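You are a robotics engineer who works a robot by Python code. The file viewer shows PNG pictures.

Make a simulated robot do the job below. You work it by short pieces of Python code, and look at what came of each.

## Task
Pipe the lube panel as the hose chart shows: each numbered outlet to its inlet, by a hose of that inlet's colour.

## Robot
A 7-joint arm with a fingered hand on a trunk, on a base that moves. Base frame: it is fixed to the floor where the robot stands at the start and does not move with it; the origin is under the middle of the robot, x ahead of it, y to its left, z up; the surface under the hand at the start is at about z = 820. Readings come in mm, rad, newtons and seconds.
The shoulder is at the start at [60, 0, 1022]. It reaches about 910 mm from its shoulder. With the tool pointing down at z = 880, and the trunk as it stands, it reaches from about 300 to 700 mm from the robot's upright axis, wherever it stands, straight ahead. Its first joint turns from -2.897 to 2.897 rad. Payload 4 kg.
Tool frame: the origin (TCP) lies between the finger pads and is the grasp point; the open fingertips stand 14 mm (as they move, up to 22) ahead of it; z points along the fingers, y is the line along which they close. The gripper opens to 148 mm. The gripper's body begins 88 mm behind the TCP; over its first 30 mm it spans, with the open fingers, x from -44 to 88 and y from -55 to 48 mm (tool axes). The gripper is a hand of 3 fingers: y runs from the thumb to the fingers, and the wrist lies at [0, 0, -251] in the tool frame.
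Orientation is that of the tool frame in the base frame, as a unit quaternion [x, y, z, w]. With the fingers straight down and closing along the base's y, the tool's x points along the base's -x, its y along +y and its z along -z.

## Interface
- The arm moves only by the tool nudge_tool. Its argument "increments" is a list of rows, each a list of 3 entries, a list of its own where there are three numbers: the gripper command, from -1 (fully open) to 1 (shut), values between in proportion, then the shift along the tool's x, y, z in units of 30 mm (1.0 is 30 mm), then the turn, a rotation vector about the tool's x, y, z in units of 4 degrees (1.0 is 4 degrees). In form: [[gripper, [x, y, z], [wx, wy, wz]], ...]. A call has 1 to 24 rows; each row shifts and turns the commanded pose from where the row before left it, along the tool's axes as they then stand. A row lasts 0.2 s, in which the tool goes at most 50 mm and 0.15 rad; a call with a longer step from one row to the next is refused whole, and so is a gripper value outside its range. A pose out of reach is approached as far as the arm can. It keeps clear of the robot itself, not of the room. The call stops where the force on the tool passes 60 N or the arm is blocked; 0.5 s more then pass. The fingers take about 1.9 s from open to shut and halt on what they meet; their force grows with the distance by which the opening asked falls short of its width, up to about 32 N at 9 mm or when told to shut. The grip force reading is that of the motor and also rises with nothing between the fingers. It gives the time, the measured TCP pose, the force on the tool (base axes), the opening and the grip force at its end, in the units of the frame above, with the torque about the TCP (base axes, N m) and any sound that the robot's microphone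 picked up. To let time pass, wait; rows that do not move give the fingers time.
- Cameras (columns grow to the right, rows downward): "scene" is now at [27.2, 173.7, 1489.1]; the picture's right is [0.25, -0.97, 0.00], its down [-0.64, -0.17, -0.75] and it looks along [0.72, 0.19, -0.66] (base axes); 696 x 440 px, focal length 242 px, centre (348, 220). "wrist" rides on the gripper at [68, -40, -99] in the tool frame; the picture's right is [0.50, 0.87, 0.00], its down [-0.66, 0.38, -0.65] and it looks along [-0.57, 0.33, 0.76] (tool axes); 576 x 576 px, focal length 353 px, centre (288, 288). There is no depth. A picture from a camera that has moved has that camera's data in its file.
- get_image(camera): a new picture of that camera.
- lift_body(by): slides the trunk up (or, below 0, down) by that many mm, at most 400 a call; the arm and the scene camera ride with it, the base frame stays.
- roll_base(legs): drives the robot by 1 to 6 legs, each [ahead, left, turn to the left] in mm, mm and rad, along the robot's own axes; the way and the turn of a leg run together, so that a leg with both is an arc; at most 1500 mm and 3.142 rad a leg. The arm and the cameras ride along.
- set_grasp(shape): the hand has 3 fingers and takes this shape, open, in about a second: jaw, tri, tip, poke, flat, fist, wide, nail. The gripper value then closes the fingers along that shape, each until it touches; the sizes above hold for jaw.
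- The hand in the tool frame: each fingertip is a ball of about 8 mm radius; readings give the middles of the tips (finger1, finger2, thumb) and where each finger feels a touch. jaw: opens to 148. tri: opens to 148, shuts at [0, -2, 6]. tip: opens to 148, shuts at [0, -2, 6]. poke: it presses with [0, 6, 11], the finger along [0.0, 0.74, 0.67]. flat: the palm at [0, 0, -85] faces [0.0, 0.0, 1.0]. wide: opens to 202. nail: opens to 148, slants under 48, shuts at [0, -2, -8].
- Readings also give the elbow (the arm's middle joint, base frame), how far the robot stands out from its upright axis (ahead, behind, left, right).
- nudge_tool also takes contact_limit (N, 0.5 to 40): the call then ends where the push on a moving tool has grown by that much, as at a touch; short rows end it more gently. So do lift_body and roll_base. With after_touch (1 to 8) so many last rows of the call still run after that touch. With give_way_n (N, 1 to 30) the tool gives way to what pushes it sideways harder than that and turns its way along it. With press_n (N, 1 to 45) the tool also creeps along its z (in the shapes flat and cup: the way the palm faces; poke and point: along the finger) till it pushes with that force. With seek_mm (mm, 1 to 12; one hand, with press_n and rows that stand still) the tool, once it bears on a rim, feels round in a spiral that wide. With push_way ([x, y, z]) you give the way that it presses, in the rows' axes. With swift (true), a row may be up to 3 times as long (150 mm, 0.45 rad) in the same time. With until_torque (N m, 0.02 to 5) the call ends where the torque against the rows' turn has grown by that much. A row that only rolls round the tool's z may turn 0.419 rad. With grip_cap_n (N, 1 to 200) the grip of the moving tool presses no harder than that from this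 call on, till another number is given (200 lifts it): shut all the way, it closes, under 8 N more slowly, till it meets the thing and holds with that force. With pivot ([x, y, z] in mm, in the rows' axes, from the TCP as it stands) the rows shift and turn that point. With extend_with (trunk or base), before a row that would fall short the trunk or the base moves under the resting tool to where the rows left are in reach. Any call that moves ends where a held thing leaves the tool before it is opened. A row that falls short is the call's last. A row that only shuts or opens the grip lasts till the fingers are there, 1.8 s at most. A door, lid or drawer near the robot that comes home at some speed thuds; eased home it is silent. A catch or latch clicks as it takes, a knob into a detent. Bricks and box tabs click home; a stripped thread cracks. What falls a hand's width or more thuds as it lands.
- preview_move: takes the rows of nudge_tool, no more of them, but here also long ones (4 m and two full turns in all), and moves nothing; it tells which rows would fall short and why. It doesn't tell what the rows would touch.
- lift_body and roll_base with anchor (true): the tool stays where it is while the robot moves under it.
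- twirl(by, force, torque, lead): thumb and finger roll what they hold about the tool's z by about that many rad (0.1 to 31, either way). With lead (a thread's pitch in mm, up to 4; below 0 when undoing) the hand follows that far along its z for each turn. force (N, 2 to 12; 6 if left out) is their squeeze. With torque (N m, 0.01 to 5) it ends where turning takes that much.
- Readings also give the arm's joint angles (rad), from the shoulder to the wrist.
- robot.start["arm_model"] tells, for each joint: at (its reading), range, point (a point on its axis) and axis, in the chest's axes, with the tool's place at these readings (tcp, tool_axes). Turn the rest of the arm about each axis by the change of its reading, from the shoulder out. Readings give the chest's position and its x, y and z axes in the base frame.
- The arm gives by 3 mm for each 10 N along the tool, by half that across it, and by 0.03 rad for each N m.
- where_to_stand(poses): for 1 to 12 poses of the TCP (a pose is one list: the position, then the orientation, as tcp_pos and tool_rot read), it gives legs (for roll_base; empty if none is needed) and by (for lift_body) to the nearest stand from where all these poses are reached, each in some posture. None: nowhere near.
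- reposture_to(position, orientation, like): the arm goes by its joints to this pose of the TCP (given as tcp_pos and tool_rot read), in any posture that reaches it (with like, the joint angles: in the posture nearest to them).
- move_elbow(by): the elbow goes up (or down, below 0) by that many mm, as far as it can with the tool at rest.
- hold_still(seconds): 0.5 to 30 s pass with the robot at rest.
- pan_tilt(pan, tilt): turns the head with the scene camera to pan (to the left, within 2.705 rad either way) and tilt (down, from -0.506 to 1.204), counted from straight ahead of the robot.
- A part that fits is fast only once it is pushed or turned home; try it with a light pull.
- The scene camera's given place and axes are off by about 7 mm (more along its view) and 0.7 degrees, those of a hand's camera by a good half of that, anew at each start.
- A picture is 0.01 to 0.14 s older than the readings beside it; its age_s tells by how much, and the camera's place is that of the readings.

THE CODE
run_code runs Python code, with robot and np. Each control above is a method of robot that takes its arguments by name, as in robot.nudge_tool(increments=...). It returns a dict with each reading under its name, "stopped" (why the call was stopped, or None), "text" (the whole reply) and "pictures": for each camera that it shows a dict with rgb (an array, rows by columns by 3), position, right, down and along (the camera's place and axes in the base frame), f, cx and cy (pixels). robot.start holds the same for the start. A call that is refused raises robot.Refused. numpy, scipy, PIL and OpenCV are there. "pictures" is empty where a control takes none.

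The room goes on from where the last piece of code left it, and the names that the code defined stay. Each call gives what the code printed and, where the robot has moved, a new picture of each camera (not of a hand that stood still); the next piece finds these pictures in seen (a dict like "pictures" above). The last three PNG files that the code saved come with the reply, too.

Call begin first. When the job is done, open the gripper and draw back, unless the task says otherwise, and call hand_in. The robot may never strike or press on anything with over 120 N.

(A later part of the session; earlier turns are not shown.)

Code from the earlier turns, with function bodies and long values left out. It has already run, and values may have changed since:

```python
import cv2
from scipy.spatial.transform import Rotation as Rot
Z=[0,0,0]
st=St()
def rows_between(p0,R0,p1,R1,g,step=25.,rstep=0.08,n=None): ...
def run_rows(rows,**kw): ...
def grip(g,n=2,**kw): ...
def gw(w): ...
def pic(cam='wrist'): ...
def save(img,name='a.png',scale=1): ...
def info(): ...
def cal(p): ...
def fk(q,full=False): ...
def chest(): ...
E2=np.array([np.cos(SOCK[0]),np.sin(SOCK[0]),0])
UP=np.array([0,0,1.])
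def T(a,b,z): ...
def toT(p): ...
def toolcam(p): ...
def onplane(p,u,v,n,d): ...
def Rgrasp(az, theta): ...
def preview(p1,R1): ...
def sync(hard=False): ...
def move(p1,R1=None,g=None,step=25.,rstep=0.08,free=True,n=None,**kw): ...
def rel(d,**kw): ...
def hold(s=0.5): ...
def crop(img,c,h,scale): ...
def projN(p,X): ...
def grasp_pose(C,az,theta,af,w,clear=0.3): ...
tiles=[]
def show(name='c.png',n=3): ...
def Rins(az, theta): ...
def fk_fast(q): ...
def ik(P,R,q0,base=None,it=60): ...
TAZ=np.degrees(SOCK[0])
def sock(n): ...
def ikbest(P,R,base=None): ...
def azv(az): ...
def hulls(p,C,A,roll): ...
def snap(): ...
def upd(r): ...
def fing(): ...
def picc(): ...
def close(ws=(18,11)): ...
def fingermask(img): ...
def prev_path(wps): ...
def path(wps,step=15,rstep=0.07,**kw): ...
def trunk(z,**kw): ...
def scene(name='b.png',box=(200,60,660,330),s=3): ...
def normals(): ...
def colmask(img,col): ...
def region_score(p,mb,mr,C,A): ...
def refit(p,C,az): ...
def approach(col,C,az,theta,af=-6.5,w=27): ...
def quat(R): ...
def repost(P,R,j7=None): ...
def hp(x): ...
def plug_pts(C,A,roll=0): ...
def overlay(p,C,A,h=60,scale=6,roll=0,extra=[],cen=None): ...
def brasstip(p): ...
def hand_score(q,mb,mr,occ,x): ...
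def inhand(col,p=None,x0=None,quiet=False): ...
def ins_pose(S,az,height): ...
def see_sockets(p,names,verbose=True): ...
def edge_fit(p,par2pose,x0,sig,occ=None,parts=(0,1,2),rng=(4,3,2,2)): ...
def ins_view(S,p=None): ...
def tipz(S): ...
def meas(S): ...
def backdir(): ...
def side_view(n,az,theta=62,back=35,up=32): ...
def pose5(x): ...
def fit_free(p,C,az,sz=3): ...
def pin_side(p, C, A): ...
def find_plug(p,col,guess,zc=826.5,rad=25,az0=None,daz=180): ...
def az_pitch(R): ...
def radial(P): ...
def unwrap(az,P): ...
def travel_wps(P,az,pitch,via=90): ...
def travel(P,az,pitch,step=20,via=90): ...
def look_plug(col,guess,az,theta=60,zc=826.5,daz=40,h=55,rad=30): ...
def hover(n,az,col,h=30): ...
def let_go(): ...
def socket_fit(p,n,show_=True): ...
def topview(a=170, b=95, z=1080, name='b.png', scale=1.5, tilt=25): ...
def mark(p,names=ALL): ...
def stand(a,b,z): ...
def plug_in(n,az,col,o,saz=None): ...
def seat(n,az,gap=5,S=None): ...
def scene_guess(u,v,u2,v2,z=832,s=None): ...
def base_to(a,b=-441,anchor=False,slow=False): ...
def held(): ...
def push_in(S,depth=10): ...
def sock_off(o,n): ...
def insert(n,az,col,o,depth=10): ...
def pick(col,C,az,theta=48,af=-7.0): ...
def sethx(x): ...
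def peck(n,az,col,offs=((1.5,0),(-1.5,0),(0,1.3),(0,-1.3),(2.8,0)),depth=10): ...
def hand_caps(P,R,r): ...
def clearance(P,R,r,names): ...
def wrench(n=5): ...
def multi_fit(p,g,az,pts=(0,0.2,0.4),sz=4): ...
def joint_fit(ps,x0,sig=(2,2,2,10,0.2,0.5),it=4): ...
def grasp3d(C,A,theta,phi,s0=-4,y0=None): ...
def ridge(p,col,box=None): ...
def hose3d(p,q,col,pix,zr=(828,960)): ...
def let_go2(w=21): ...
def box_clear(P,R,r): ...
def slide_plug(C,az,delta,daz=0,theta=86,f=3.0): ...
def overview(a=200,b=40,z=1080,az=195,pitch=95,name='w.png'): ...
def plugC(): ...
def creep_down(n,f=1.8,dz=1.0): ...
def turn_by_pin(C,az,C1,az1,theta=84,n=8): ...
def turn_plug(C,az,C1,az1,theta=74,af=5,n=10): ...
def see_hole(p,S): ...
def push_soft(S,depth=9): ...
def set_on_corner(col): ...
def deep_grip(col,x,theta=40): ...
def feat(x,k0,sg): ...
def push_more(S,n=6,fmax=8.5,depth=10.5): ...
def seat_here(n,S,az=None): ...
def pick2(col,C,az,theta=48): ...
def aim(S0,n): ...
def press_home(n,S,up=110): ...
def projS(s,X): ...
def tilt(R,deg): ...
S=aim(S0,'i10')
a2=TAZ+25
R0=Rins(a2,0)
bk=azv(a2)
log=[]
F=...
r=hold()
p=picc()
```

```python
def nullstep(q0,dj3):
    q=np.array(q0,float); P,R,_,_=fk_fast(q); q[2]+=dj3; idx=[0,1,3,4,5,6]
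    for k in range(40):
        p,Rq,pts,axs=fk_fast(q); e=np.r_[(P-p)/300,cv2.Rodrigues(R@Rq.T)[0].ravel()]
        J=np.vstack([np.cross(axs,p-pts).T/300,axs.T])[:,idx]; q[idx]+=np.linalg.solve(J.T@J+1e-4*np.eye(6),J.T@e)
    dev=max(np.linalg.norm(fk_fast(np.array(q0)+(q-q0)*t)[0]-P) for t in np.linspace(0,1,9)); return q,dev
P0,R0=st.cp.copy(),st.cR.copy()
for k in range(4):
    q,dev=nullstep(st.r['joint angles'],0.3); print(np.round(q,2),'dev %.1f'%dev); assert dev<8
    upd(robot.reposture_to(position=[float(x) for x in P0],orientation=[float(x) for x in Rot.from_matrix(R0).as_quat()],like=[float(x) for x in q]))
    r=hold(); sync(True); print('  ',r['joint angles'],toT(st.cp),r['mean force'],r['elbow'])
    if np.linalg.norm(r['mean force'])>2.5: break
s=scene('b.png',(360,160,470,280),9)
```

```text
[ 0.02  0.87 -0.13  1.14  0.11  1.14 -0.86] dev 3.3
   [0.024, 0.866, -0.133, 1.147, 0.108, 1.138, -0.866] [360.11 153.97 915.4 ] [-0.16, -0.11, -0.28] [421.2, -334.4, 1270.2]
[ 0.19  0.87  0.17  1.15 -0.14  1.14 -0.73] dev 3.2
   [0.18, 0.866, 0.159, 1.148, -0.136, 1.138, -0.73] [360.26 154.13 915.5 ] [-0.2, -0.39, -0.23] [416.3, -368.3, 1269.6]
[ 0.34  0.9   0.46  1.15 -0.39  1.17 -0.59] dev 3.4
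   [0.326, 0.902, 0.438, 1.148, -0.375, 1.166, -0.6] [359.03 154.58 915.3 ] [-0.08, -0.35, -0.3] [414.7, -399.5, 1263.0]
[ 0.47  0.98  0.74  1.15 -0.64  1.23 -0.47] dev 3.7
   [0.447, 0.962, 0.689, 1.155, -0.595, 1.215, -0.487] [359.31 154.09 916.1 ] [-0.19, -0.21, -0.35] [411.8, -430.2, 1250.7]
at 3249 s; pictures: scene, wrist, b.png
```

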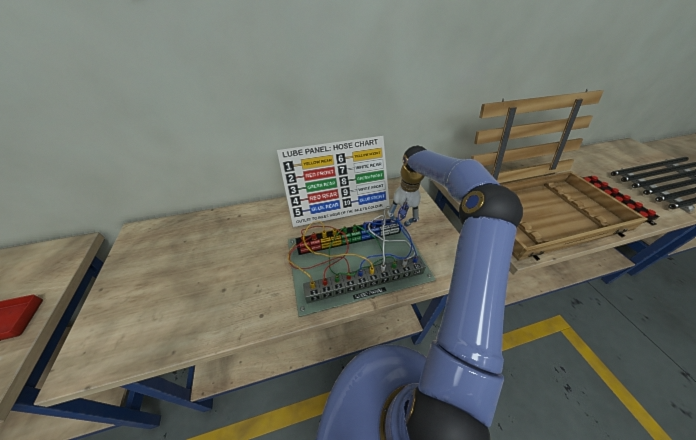

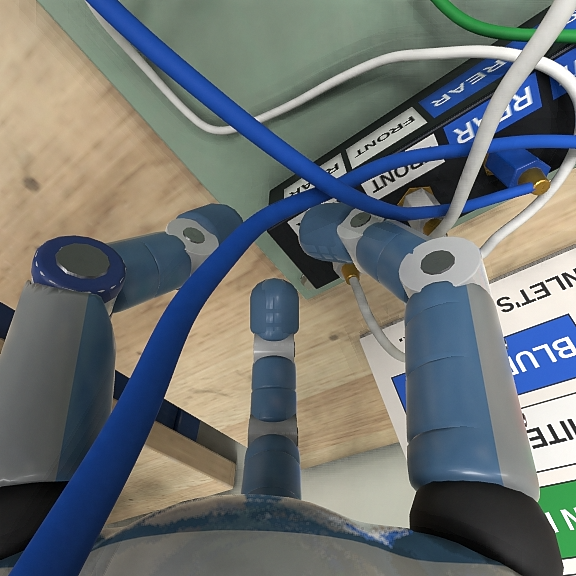

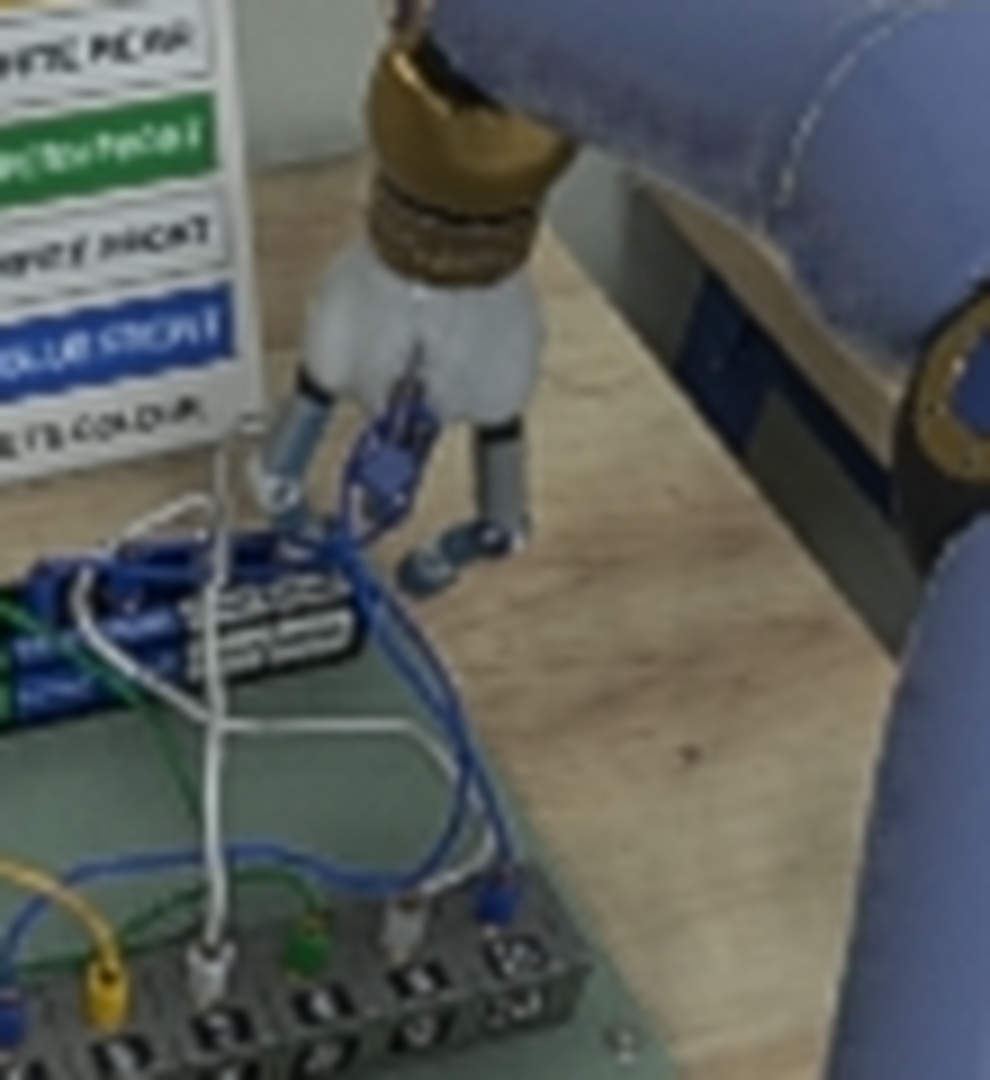

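```python
CAM=np.array([68,-40,-99.]); Rv=st.cR.copy(); c0=st.cp+Rv@CAM
cdir=Rv@np.array([0.866,-0.5,0]); axis=np.cross(cdir,-UP); axis/=np.linalg.norm(axis)
def tilted(phi,cam):
    R=Rot.from_rotvec(axis*np.radians(phi)).as_matrix()@Rv; return cam-R@CAM,R
c1=T(348,82,925)
wps=[tilted(62*t,c0+(c1-c0)*t) for t in (0.25,0.5,0.75,1.0)]
print(prev_path(wps))
for P,R in wps: print(toT(P),box_clear(P,R,20),clearance(P,R,20,['i10','i9','o10','o9']))
for P,R in wps:
    r=move(P,R,step=5,rstep=0.05,contact_limit=3); stp=r['stopped']; r=hold(); print(toT(st.cp),r['mean force'],stp)
    s=pic('scene'); tiles.append(cv2.resize(np.ascontiguousarray(s['rgb'][180:275,365:455]),None,fx=6,fy=6,interpolation=cv2.INTER_CUBIC))
    if stp: break
show(n=2)
```

```text
True
[381.32 171.55 918.32] 31.8 {'i10': 14.2, 'i9': 39.9, 'o10': 99.0, 'o9': 99.0}
[399.04 182.9  925.93] 39.0 {'i10': 23.5, 'i9': 47.0, 'o10': 89.5, 'o9': 89.9}
[411.82 187.17 936.75] 53.0 {'i10': 33.5, 'i9': 52.4, 'o10': 65.7, 'o9': 66.7}
[419.33 183.94 948.36] 48.8 {'i10': 37.1, 'i9': 57.7, 'o10': 44.5, 'o9': 49.6}
[381.46 171.34 918.16] [0.16, 0.02, -0.04] None
[398.96 182.64 926.06] [-0.09, 0.01, -0.13] None
[411.9  187.19 936.67] [-0.04, -0.06, -0.09] None
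[419.32 184.12 948.42] [-0.39, -0.23, 0.07] None
at 3257 s; pictures: scene, wrist, c.png
```

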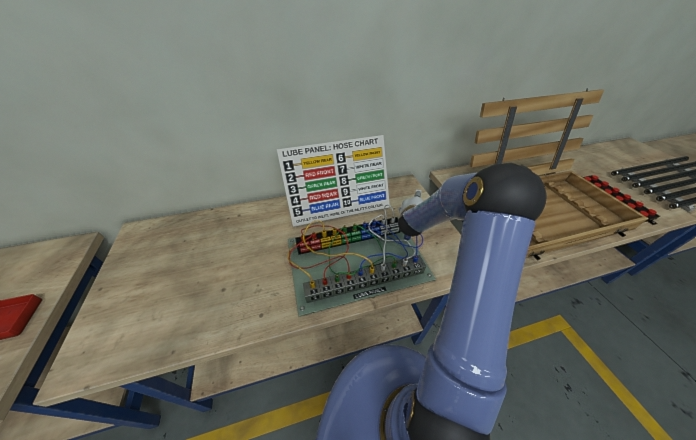

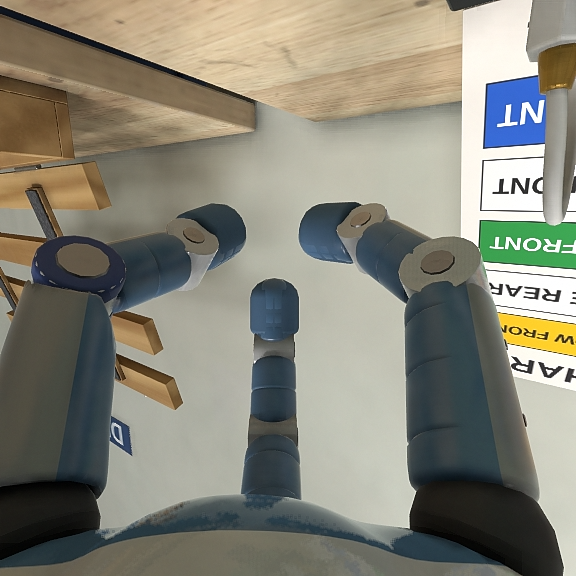

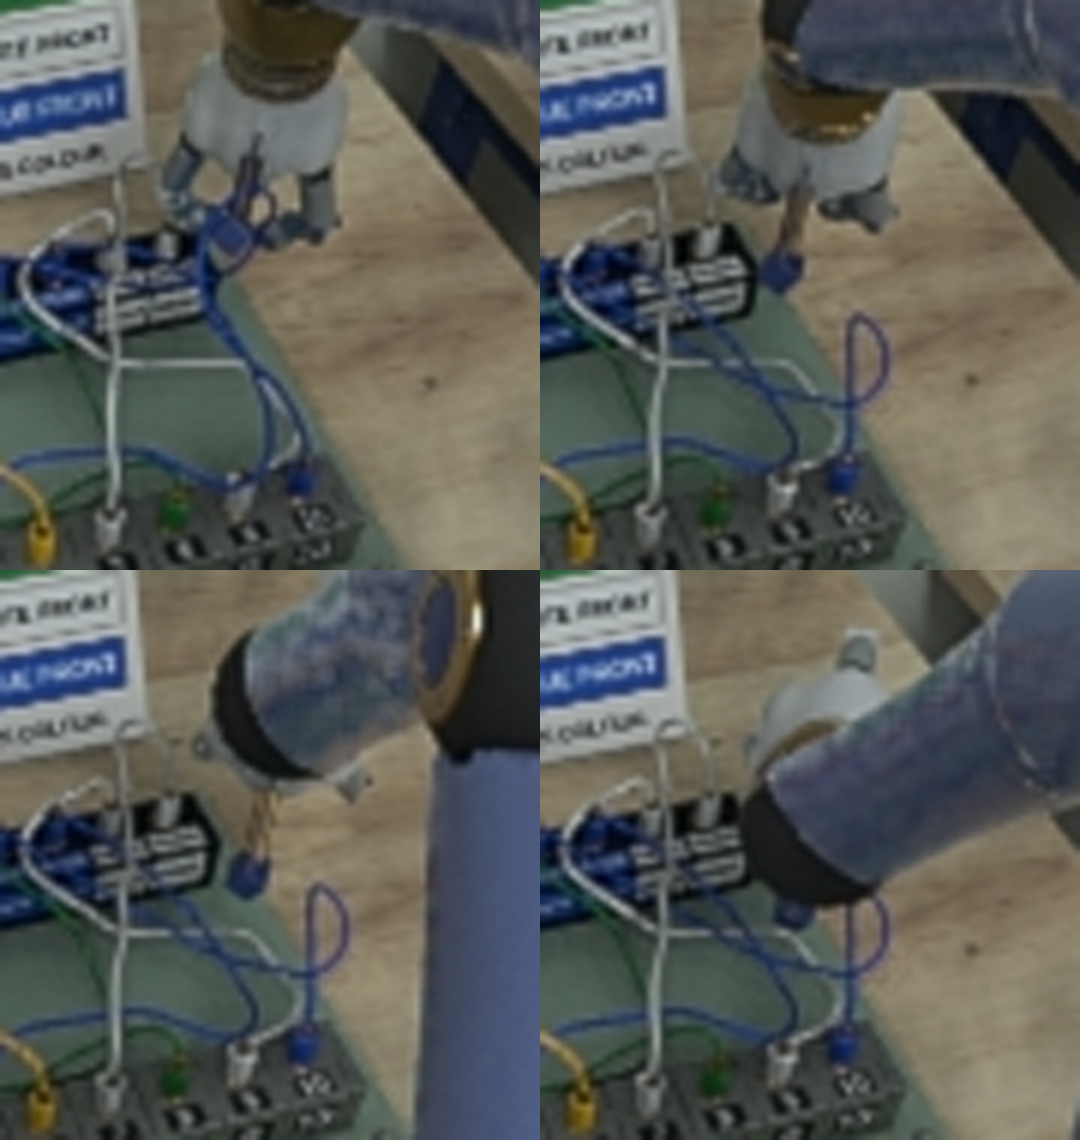

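```python
r=move(st.cp+UP*140,step=6,contact_limit=2.5); print(r['stopped']); r=hold(); print(r['mean force']); sync()
path([(T(330,80,1090),Rins(TAZ,0))],step=12); grip(gw(60),n=2); hold(); sync()
s=scene('b.png',(270,190,470,330),6)
p=picc(); save(p['rgb'],'w.png',2)
```

```text
None
[0.5, 0.21, 0.17]
at [ 329.88   79.96 1090.08] q [0.377, 0.494, 0.435, 1.286, -0.204, 1.403, -0.234] w 23.7 F 0.0 ft [0.1, 0.5, -0.4]
at 3269 s; pictures: scene, wrist, b.png, w.png
```

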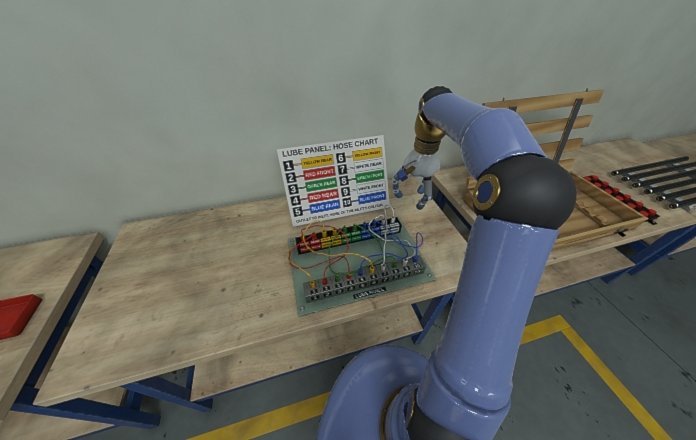

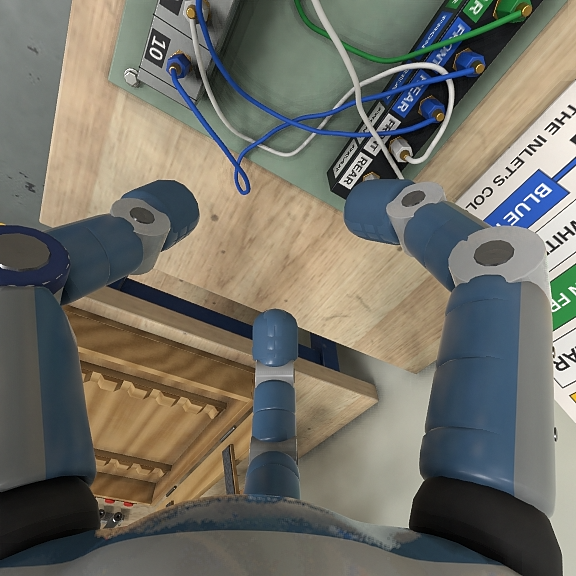

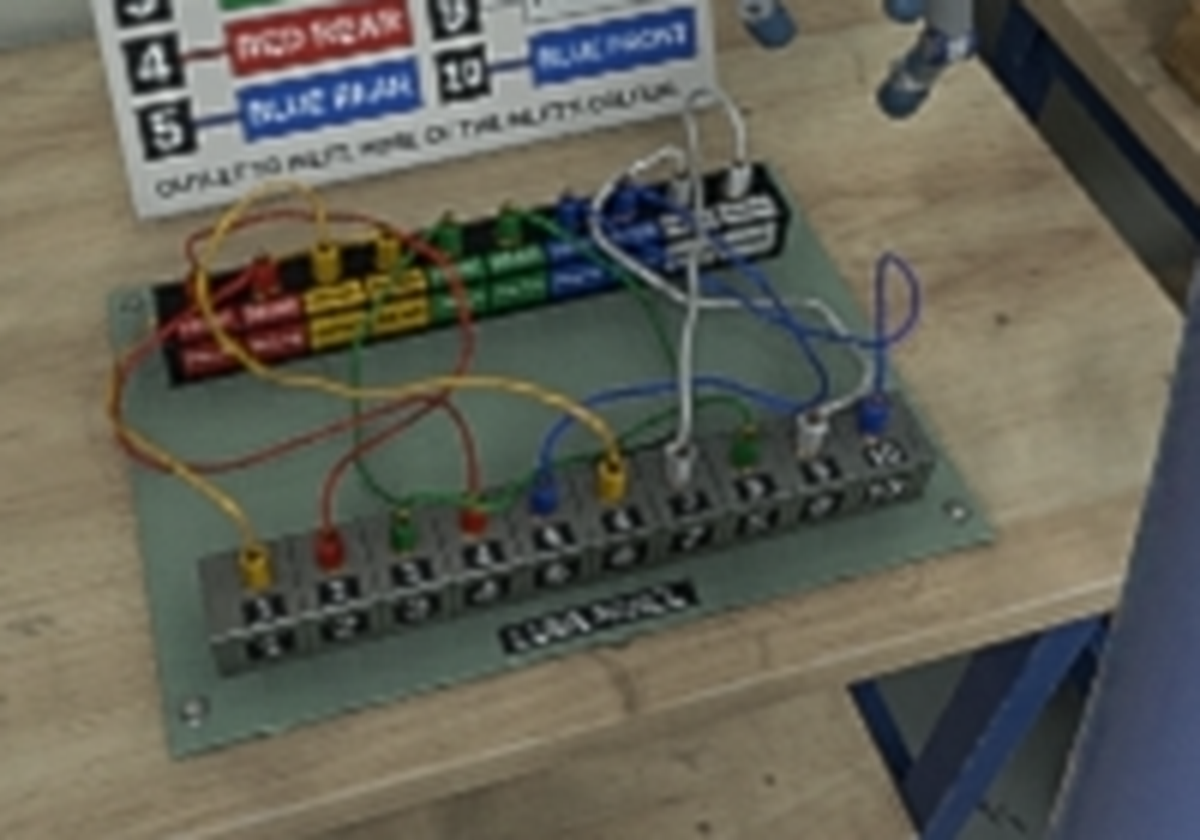

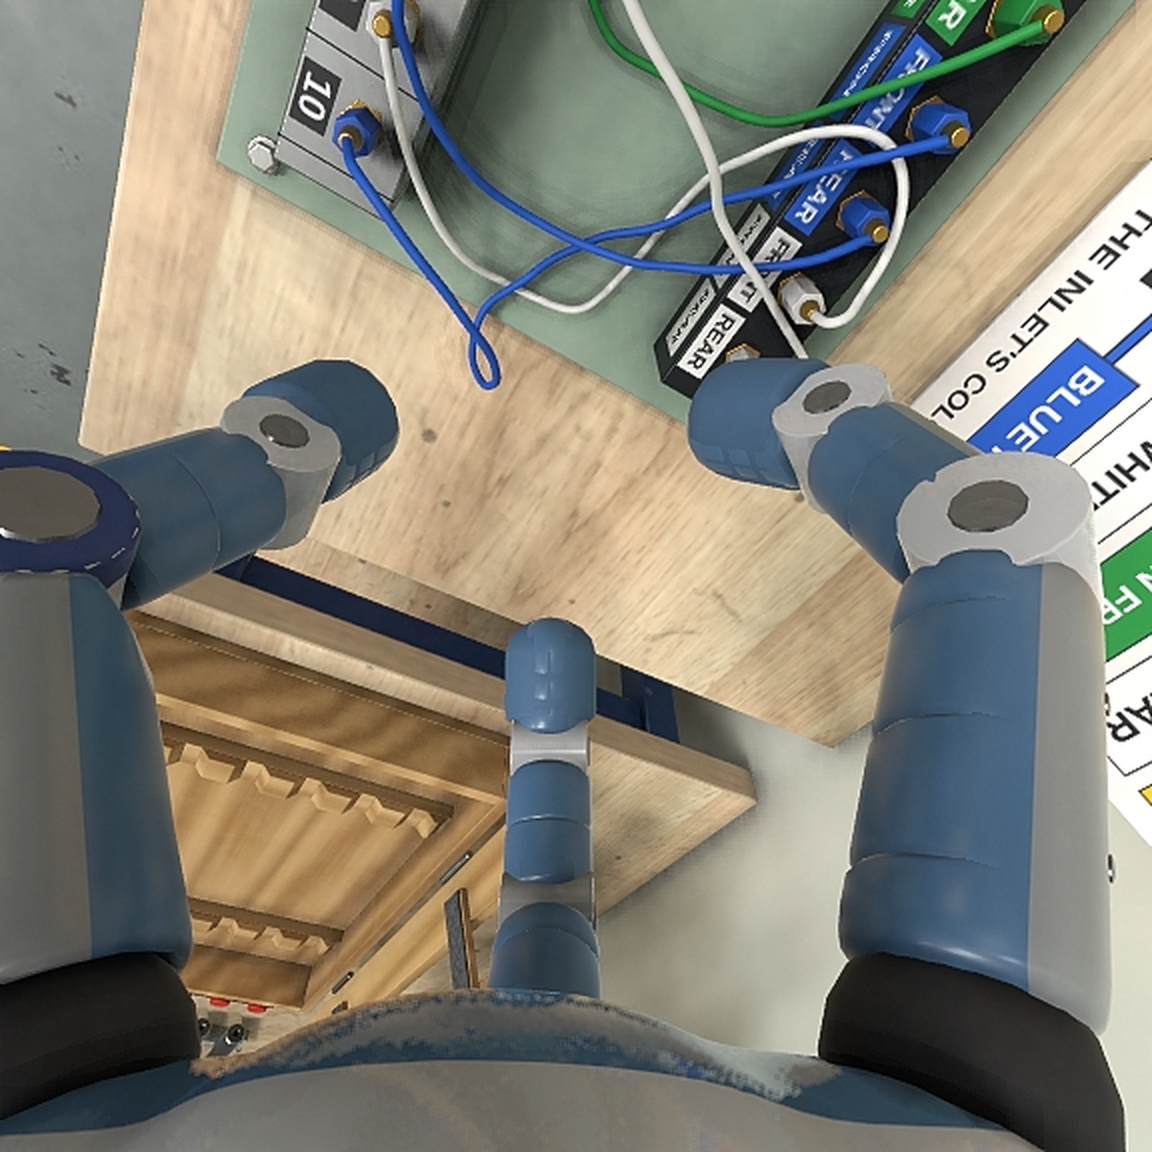

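```python
def camR(azf,phi):
    f=azv(azf); z=f*np.sin(np.radians(phi))-UP*np.cos(np.radians(phi)); c=-f*np.cos(np.radians(phi))-UP*np.sin(np.radians(phi))
    t=np.cross(z,c); x=c*0.866+t*0.5; y=np.cross(z,x); x/=np.linalg.norm(x); y/=np.linalg.norm(y)
    return np.array([x,y,z]).T
Rq=camR(TAZ,50); print(Rq@np.array([0.866,-0.5,0]),Rq@np.array([-0.57,0.33,0.76]))
move(T(300,-20,1090),step=15)
base_to(150,-680)
P=T(285,-205,935)-Rq@CAM; print(toT(P),ikbest(P,Rq))
path([(T(285,-110,1060),camR(TAZ,25)),(P-E2*15+UP*40,Rq),(P,Rq)],step=12); grip(gw(110),n=2); hold(); sync()
vo={}; vo[285]=picc(); save(vo[285]['rgb'][::-1,::-1],'w.png',2)
```

```text
[-0.62 -0.17 -0.77] [0.97 0.27 0.02]
base [ 148.81 -685.  ] 0.002 tcp [ 315.11 -249.96 1089.7 ] q [0.503, 0.161, 0.435, 1.742, -0.072, 1.255, -0.33]
[284.36 -78.45 931.8 ] (array([ 0.14,  0.48,  0.09,  2.17, -0.58, -0.41, -0.76]), 0, 0.4)
at [284.42 -78.46 931.62] q [0.613, 0.581, 0.651, 2.166, -0.04, -0.319, -1.466] w 59.3 F 0.2 ft [0.1, 0.5, 0.4]
at 3283 s; pictures: scene, wrist, w.png
```

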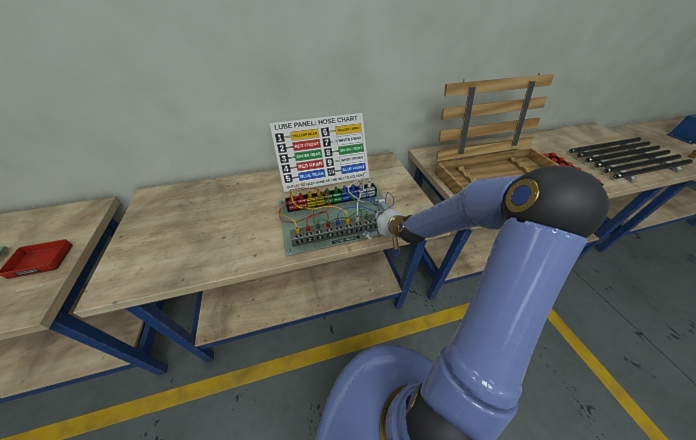

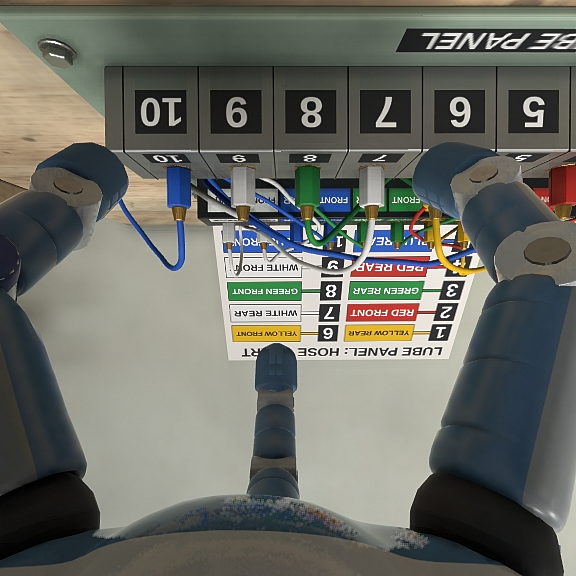

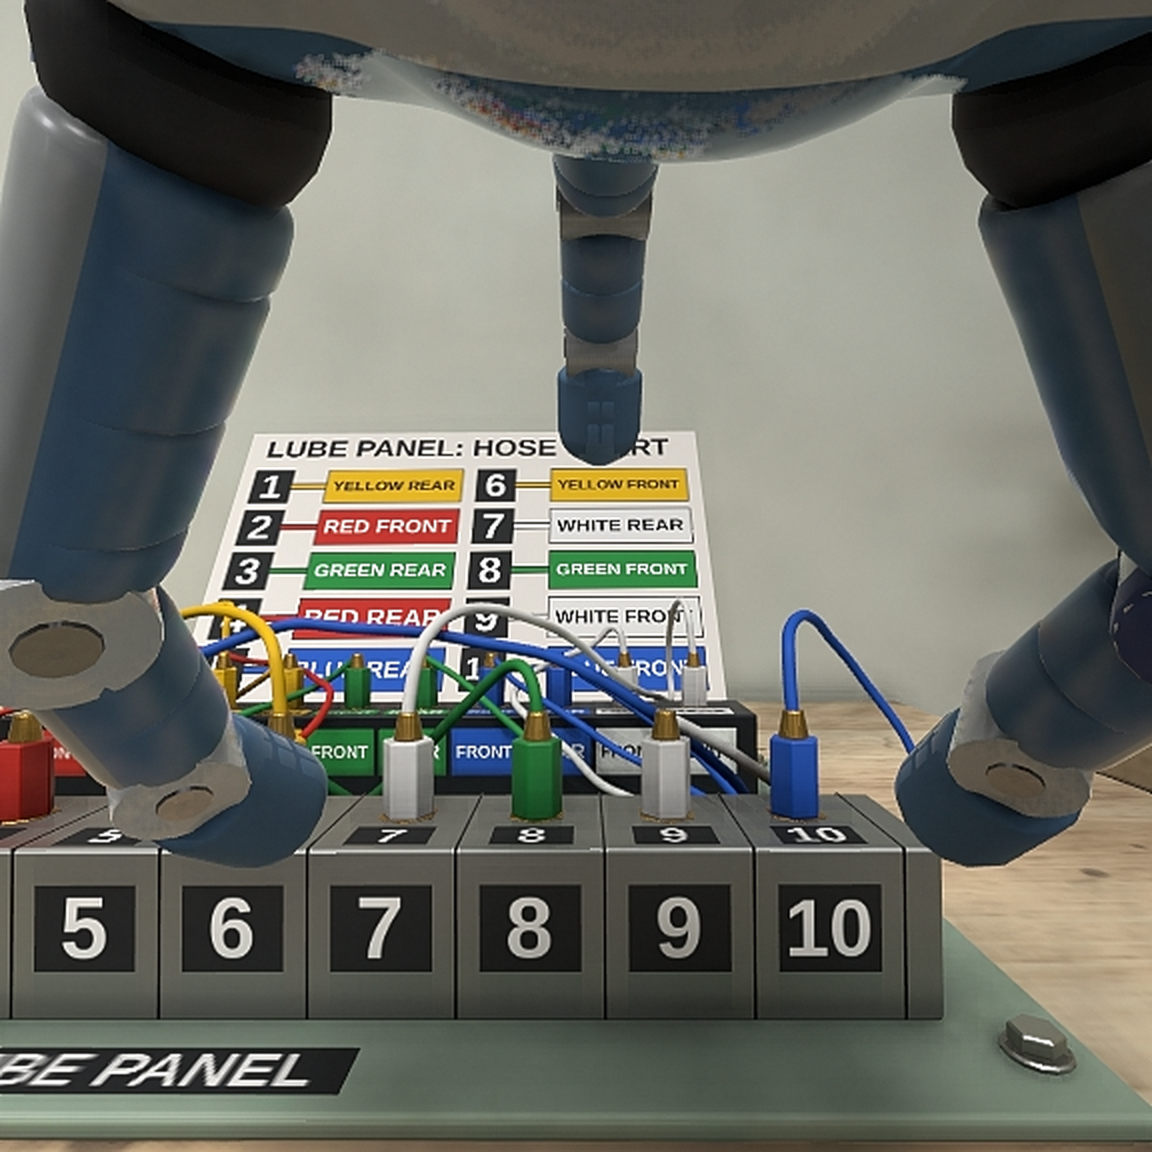

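```python
move(st.cp-E2*10,step=5)
base_to(35,-685); vo[171]=picc()
base_to(-78,-685); vo[57]=picc()
save(np.vstack([vo[k]['rgb'][::-1,::-1][310:450,130:480] for k in (57,171,285)]),'w.png',3)
for k,ns in ((57,['o1','o2','o3','o4']),(171,['o5','o6','o7']),(285,['o8','o9','o10'])):
    for n in ns: socket_fit(vo[k],n,show_=False)
```

```text
base [  31.07 -685.12] 0.001 tcp [171.01 -89.74 930.3 ] q [0.639, 0.567, 0.665, 2.199, -0.056, -0.332, -1.456]
base [ -74.46 -680.86] 0.0 tcp [ 62.19 -89.85 930.5 ] q [0.639, 0.567, 0.665, 2.199, -0.056, -0.332, -1.456]
plug in o1 gap -0.2 edge 0.50 n 78
plug in o2 gap 0.2 edge 0.41 n 79
plug in o3 gap 0.2 edge 0.33 n 78
plug in o4 gap 0.0 edge 0.34 n 79
plug in o5 gap -0.2 edge 0.21 n 64
plug in o6 gap -0.5 edge 0.13 n 77
plug in o7 gap -1.4 edge 0.50 n 72
plug in o8 gap 1.0 edge 0.29 n 72
plug in o9 gap -0.6 edge 0.20 n 75
plug in o10 gap 0.1 edge 0.50 n 85
at 3288 s; pictures: scene, wrist, w.png
```

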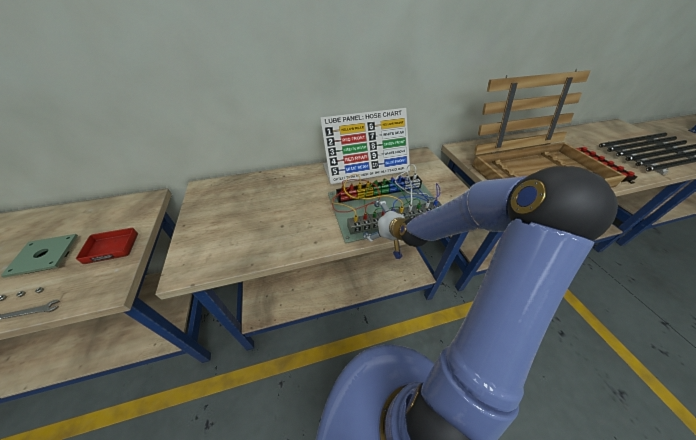

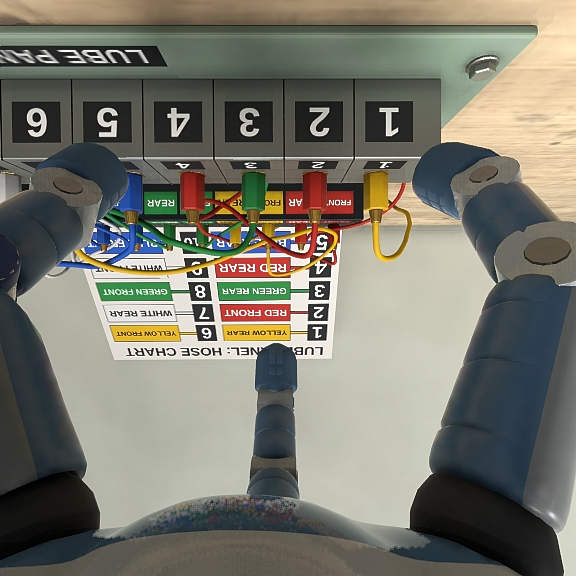

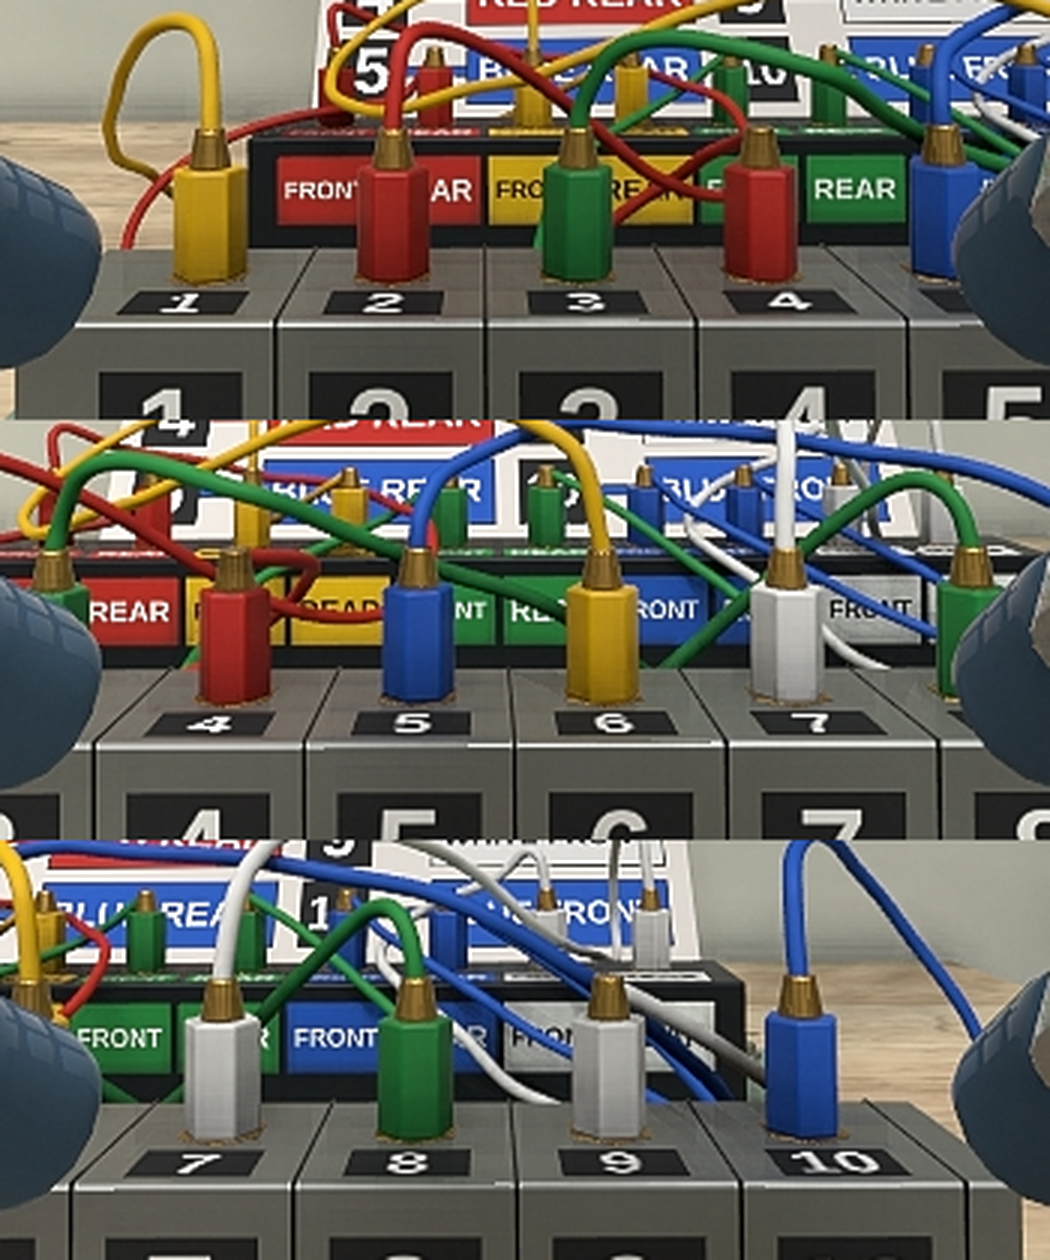

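```python
move(st.cp+UP*130,step=12)
Ri=camR(TAZ,36); base_to(-78,-540)
P=T(57,-15,1055)-Ri@CAM; print(toT(P))
path([(P+UP*20,Ri),(P,Ri)],step=12); hold(); sync(); print(np.round([toT(st.cp+st.cR@np.array(t)) for t in st.r['fingertips']]))
vi={57:picc()}
base_to(36,-540); vi[171]=picc()
base_to(150,-540); vi[285]=picc()
save(np.vstack([vi[k]['rgb'][::-1,::-1][400:520,150:460] for k in (57,171,285)]),'w.png',4)
for k,ns in ((57,['i1','i2','i3','i4']),(171,['i5','i6','i7']),(285,['i8','i9','i10'])):
    for n in ns: socket_fit(vi[k],n,show_=False)
```

```text
base [ -76.49 -542.02] -0.001 tcp [  57.66   50.82 1061.1 ] q [0.979, 0.312, 1.045, 2.101, -0.101, 0.038, -1.295]
[  56.36  107.01 1021.28]
at [  56.45  106.68 1021.02] q [0.424, 0.475, 0.565, 1.737, -0.267, 0.387, -1.091] w 108.8 F 0.0 ft [-0.1, 0.6, 0.4]
[[   2.   85.  997.]
 [  56.  160. 1053.]
 [ 111.   84.  997.]]
base [  33.82 -540.66] -0.001 tcp [ 168.14  109.12 1019.7 ] q [0.429, 0.476, 0.571, 1.738, -0.264, 0.386, -1.094]
base [ 152.01 -539.32] 0.004 tcp [ 282.73  110.95 1020.4 ] q [0.429, 0.476, 0.571, 1.738, -0.264, 0.386, -1.094]
plug in i1 gap -0.2 edge 0.45 n 65
plug in i2 gap 0.6 edge 0.32 n 67
plug in i3 gap -0.2 edge 0.27 n 63
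plug in i4 gap 0.6 edge 0.30 n 66
plug in i5 gap -1.3 edge 0.29 n 65
plug in i6 gap -0.8 edge 0.34 n 65
plug in i7 gap -1.0 edge 0.43 n 66
plug in i8 gap 0.2 edge 0.35 n 67
plug in i9 gap 0.1 edge 0.25 n 60
plug in i10 gap -0.1 edge 0.50 n 64
at 3300 s; pictures: scene, wrist, w.png
```

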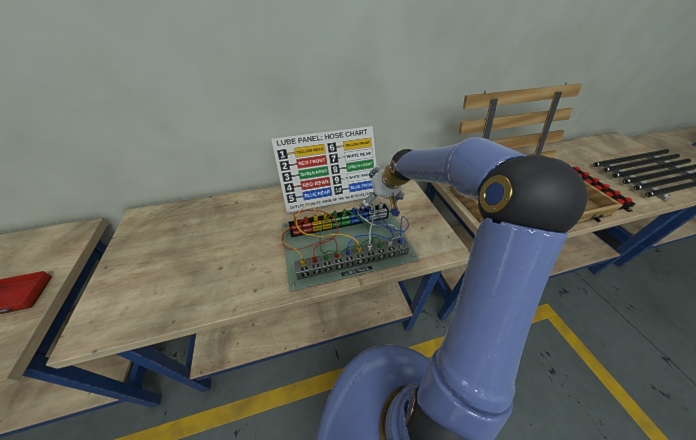

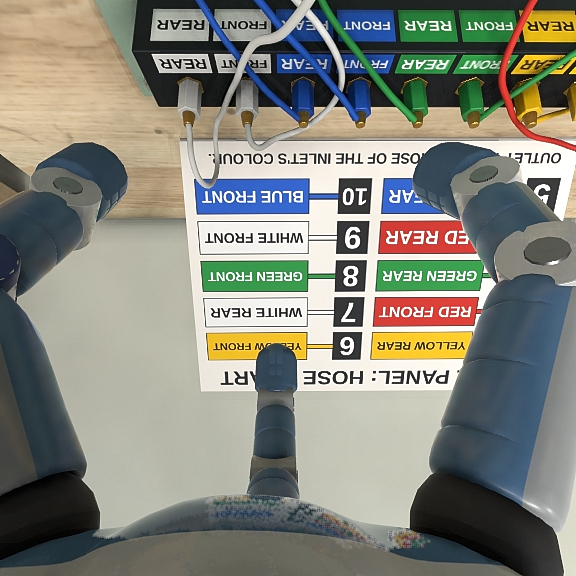

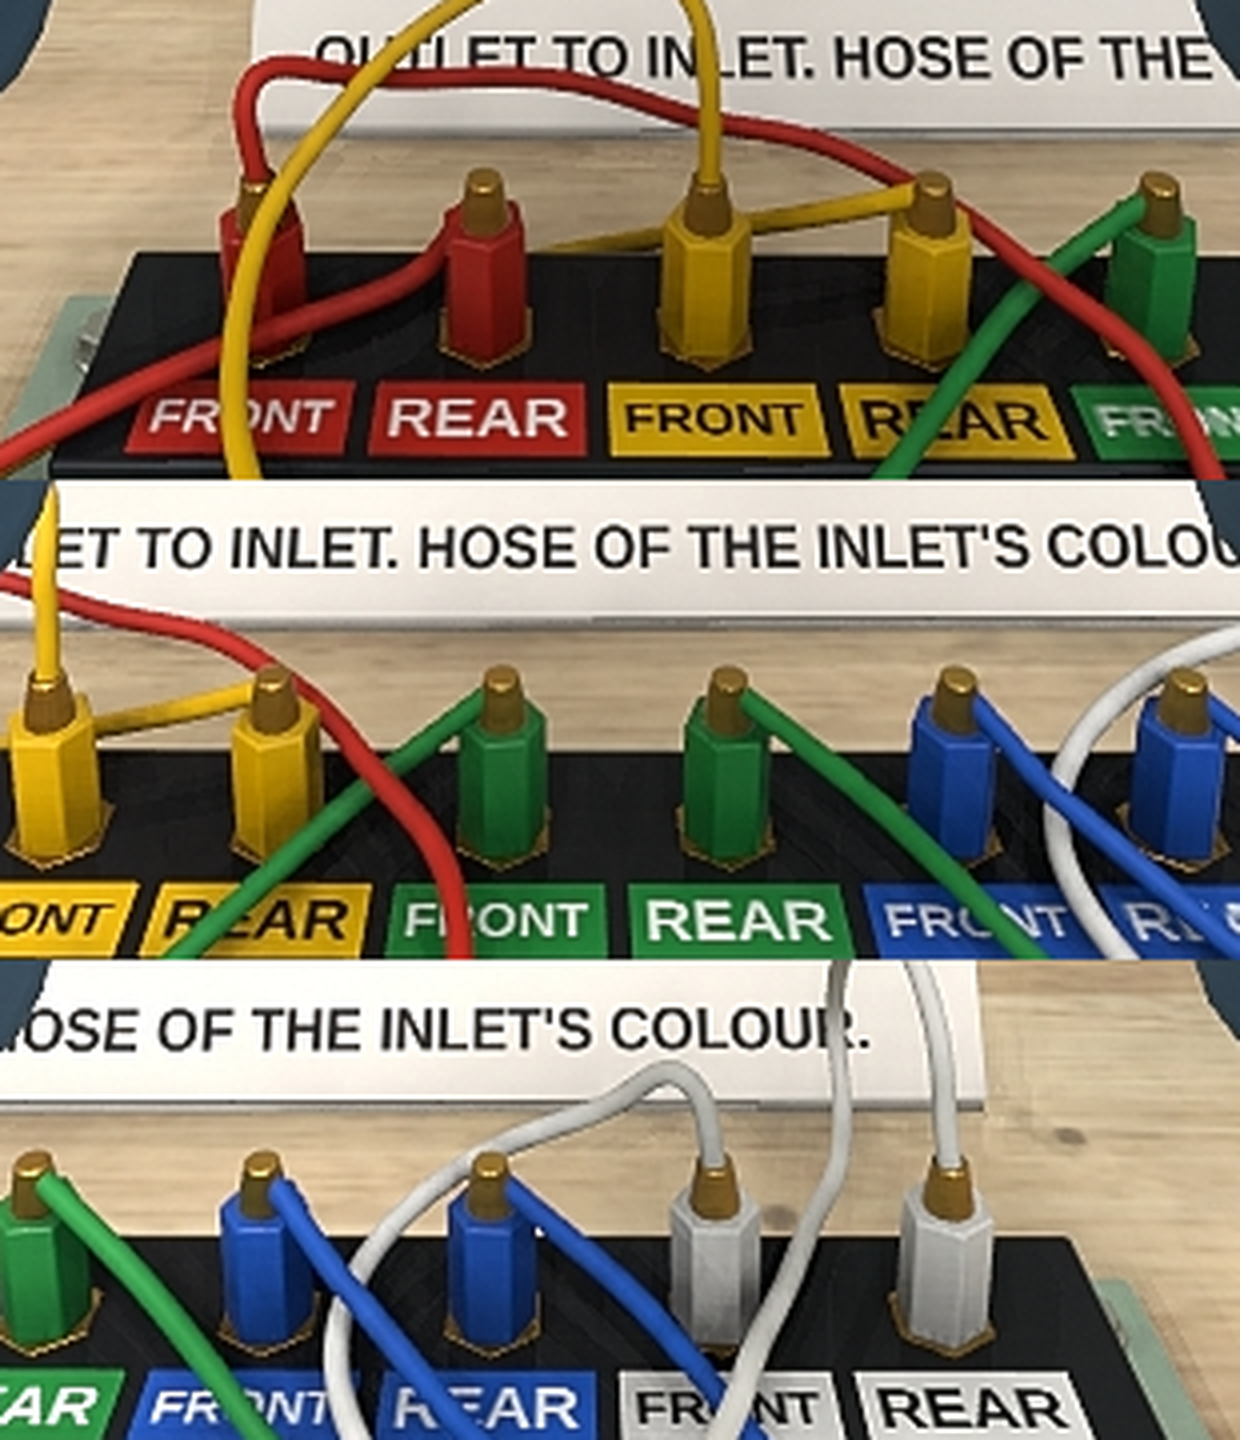

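```python
move(st.cp+UP*70-E2*40,step=15); base_to(20,-540)
Rt=camR(TAZ,-8); P=T(171,-10,1260)-Rt@CAM
path([(P,Rt)],step=15); grip(-1,n=2); hold(1); sync()
p=picc(); save(p['rgb'][::-1,::-1][220:576,60:540],'w.png',3)
```

```text
base [  14.17 -538.52] -0.004 tcp [ 153.19   68.85 1090.  ] q [0.623, 0.295, 0.73, 1.78, -0.099, 0.522, -1.225]
move err [-0.83  0.03  0.62] 2.2
at [ 170.11   53.55 1151.6 ] q [0.077, 0.89, 0.52, 0.407, -0.435, 1.99, -1.192] w 108.8 F 0.1 ft [-0.3, -0.7, 0.3]
at 3309 s; pictures: scene, wrist, w.png
```

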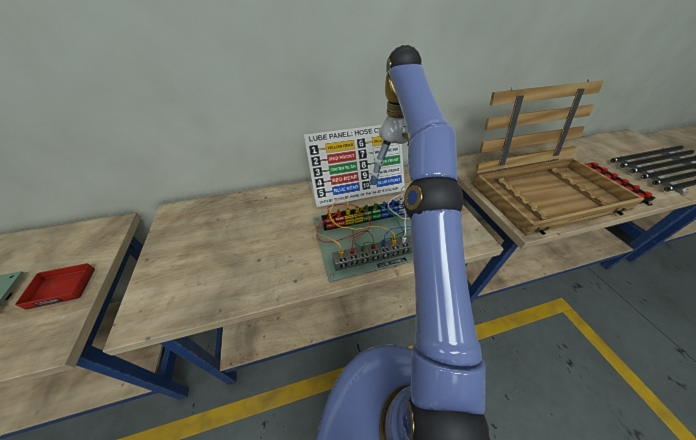

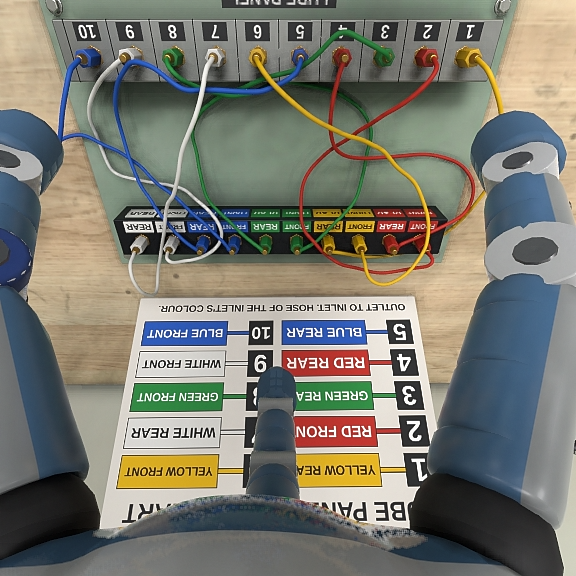

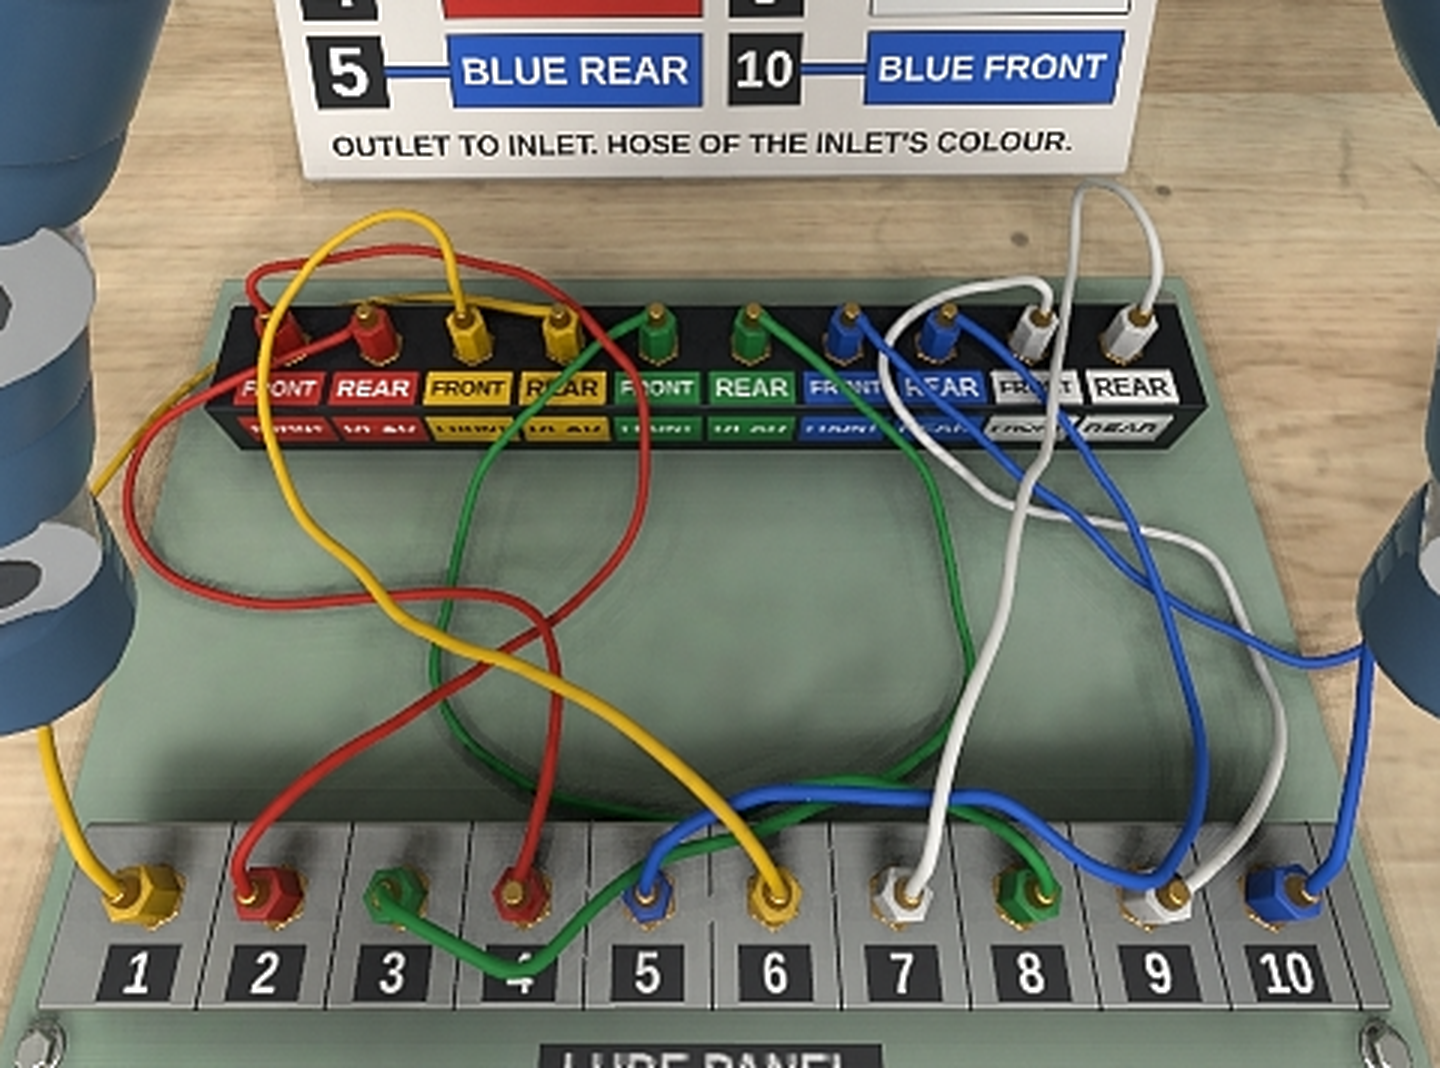

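```python
path([(T(170,-120,1120),Rins(TAZ,10))],step=15); grip(-1,n=2)
x,y,h=st.r['robot x, y, heading']; b0=toT([0,0,0]); base_to(b0[0]-15,b0[1]-60)
path([(np.array([300,-260,1150.]),Rins(-15,10))],step=15)
r=hold(6); print(r['text'][:400])
s=pic('scene'); s0=robot.start['pictures']['scene']
save(np.vstack([s0['rgb'][60:380],s['rgb'][60:380]]),'b.png',2)
```

```text
at [ 170.21 -119.81 1119.6 ] q [0.49, -0.033, 0.353, 1.871, 0.084, 1.145, -0.44] w 146.8 F 0.0 ft [0.1, 0.4, -0.3]
base [-217.94 -502.74] -0.002 tcp [ -62.69  -81.65 1119.9 ] q [0.489, -0.033, 0.353, 1.871, 0.084, 1.147, -0.442]
at [ 129.9  -222.27 1150.05] q [0.761, -0.009, 0.0, 1.758, 0.094, 1.244, -0.525] w 146.8 F 0.1 ft [0.1, -0.2, -1.2]
time: 3325.6
tcp_pos: [300.0, -261.2, 1149.6]
tool_rot: [0.789, 0.608, 0.055, 0.068]
ft_force: [0.1, -0.1, -0.4]
mean force: [-0.02, -0.01, -0.04]
moment: [0.03, 0.0, -0.02]
grip_width: 146.8
finger_force: 0.1
shape: jaw
fingertips: [[71.0, 40.8, 6.4], [-71.0, 41.3, 5.4], [-0.1, -82.4, 5.4]]
joint angles: [0.761, -0.01, 0.0, 1.758, 0.093, 1.244, -0.525]
elbow: [21.1, -29.0, 1416.7]
trunk travel le
at 3326 s; pictures: scene, wrist, b.png
```

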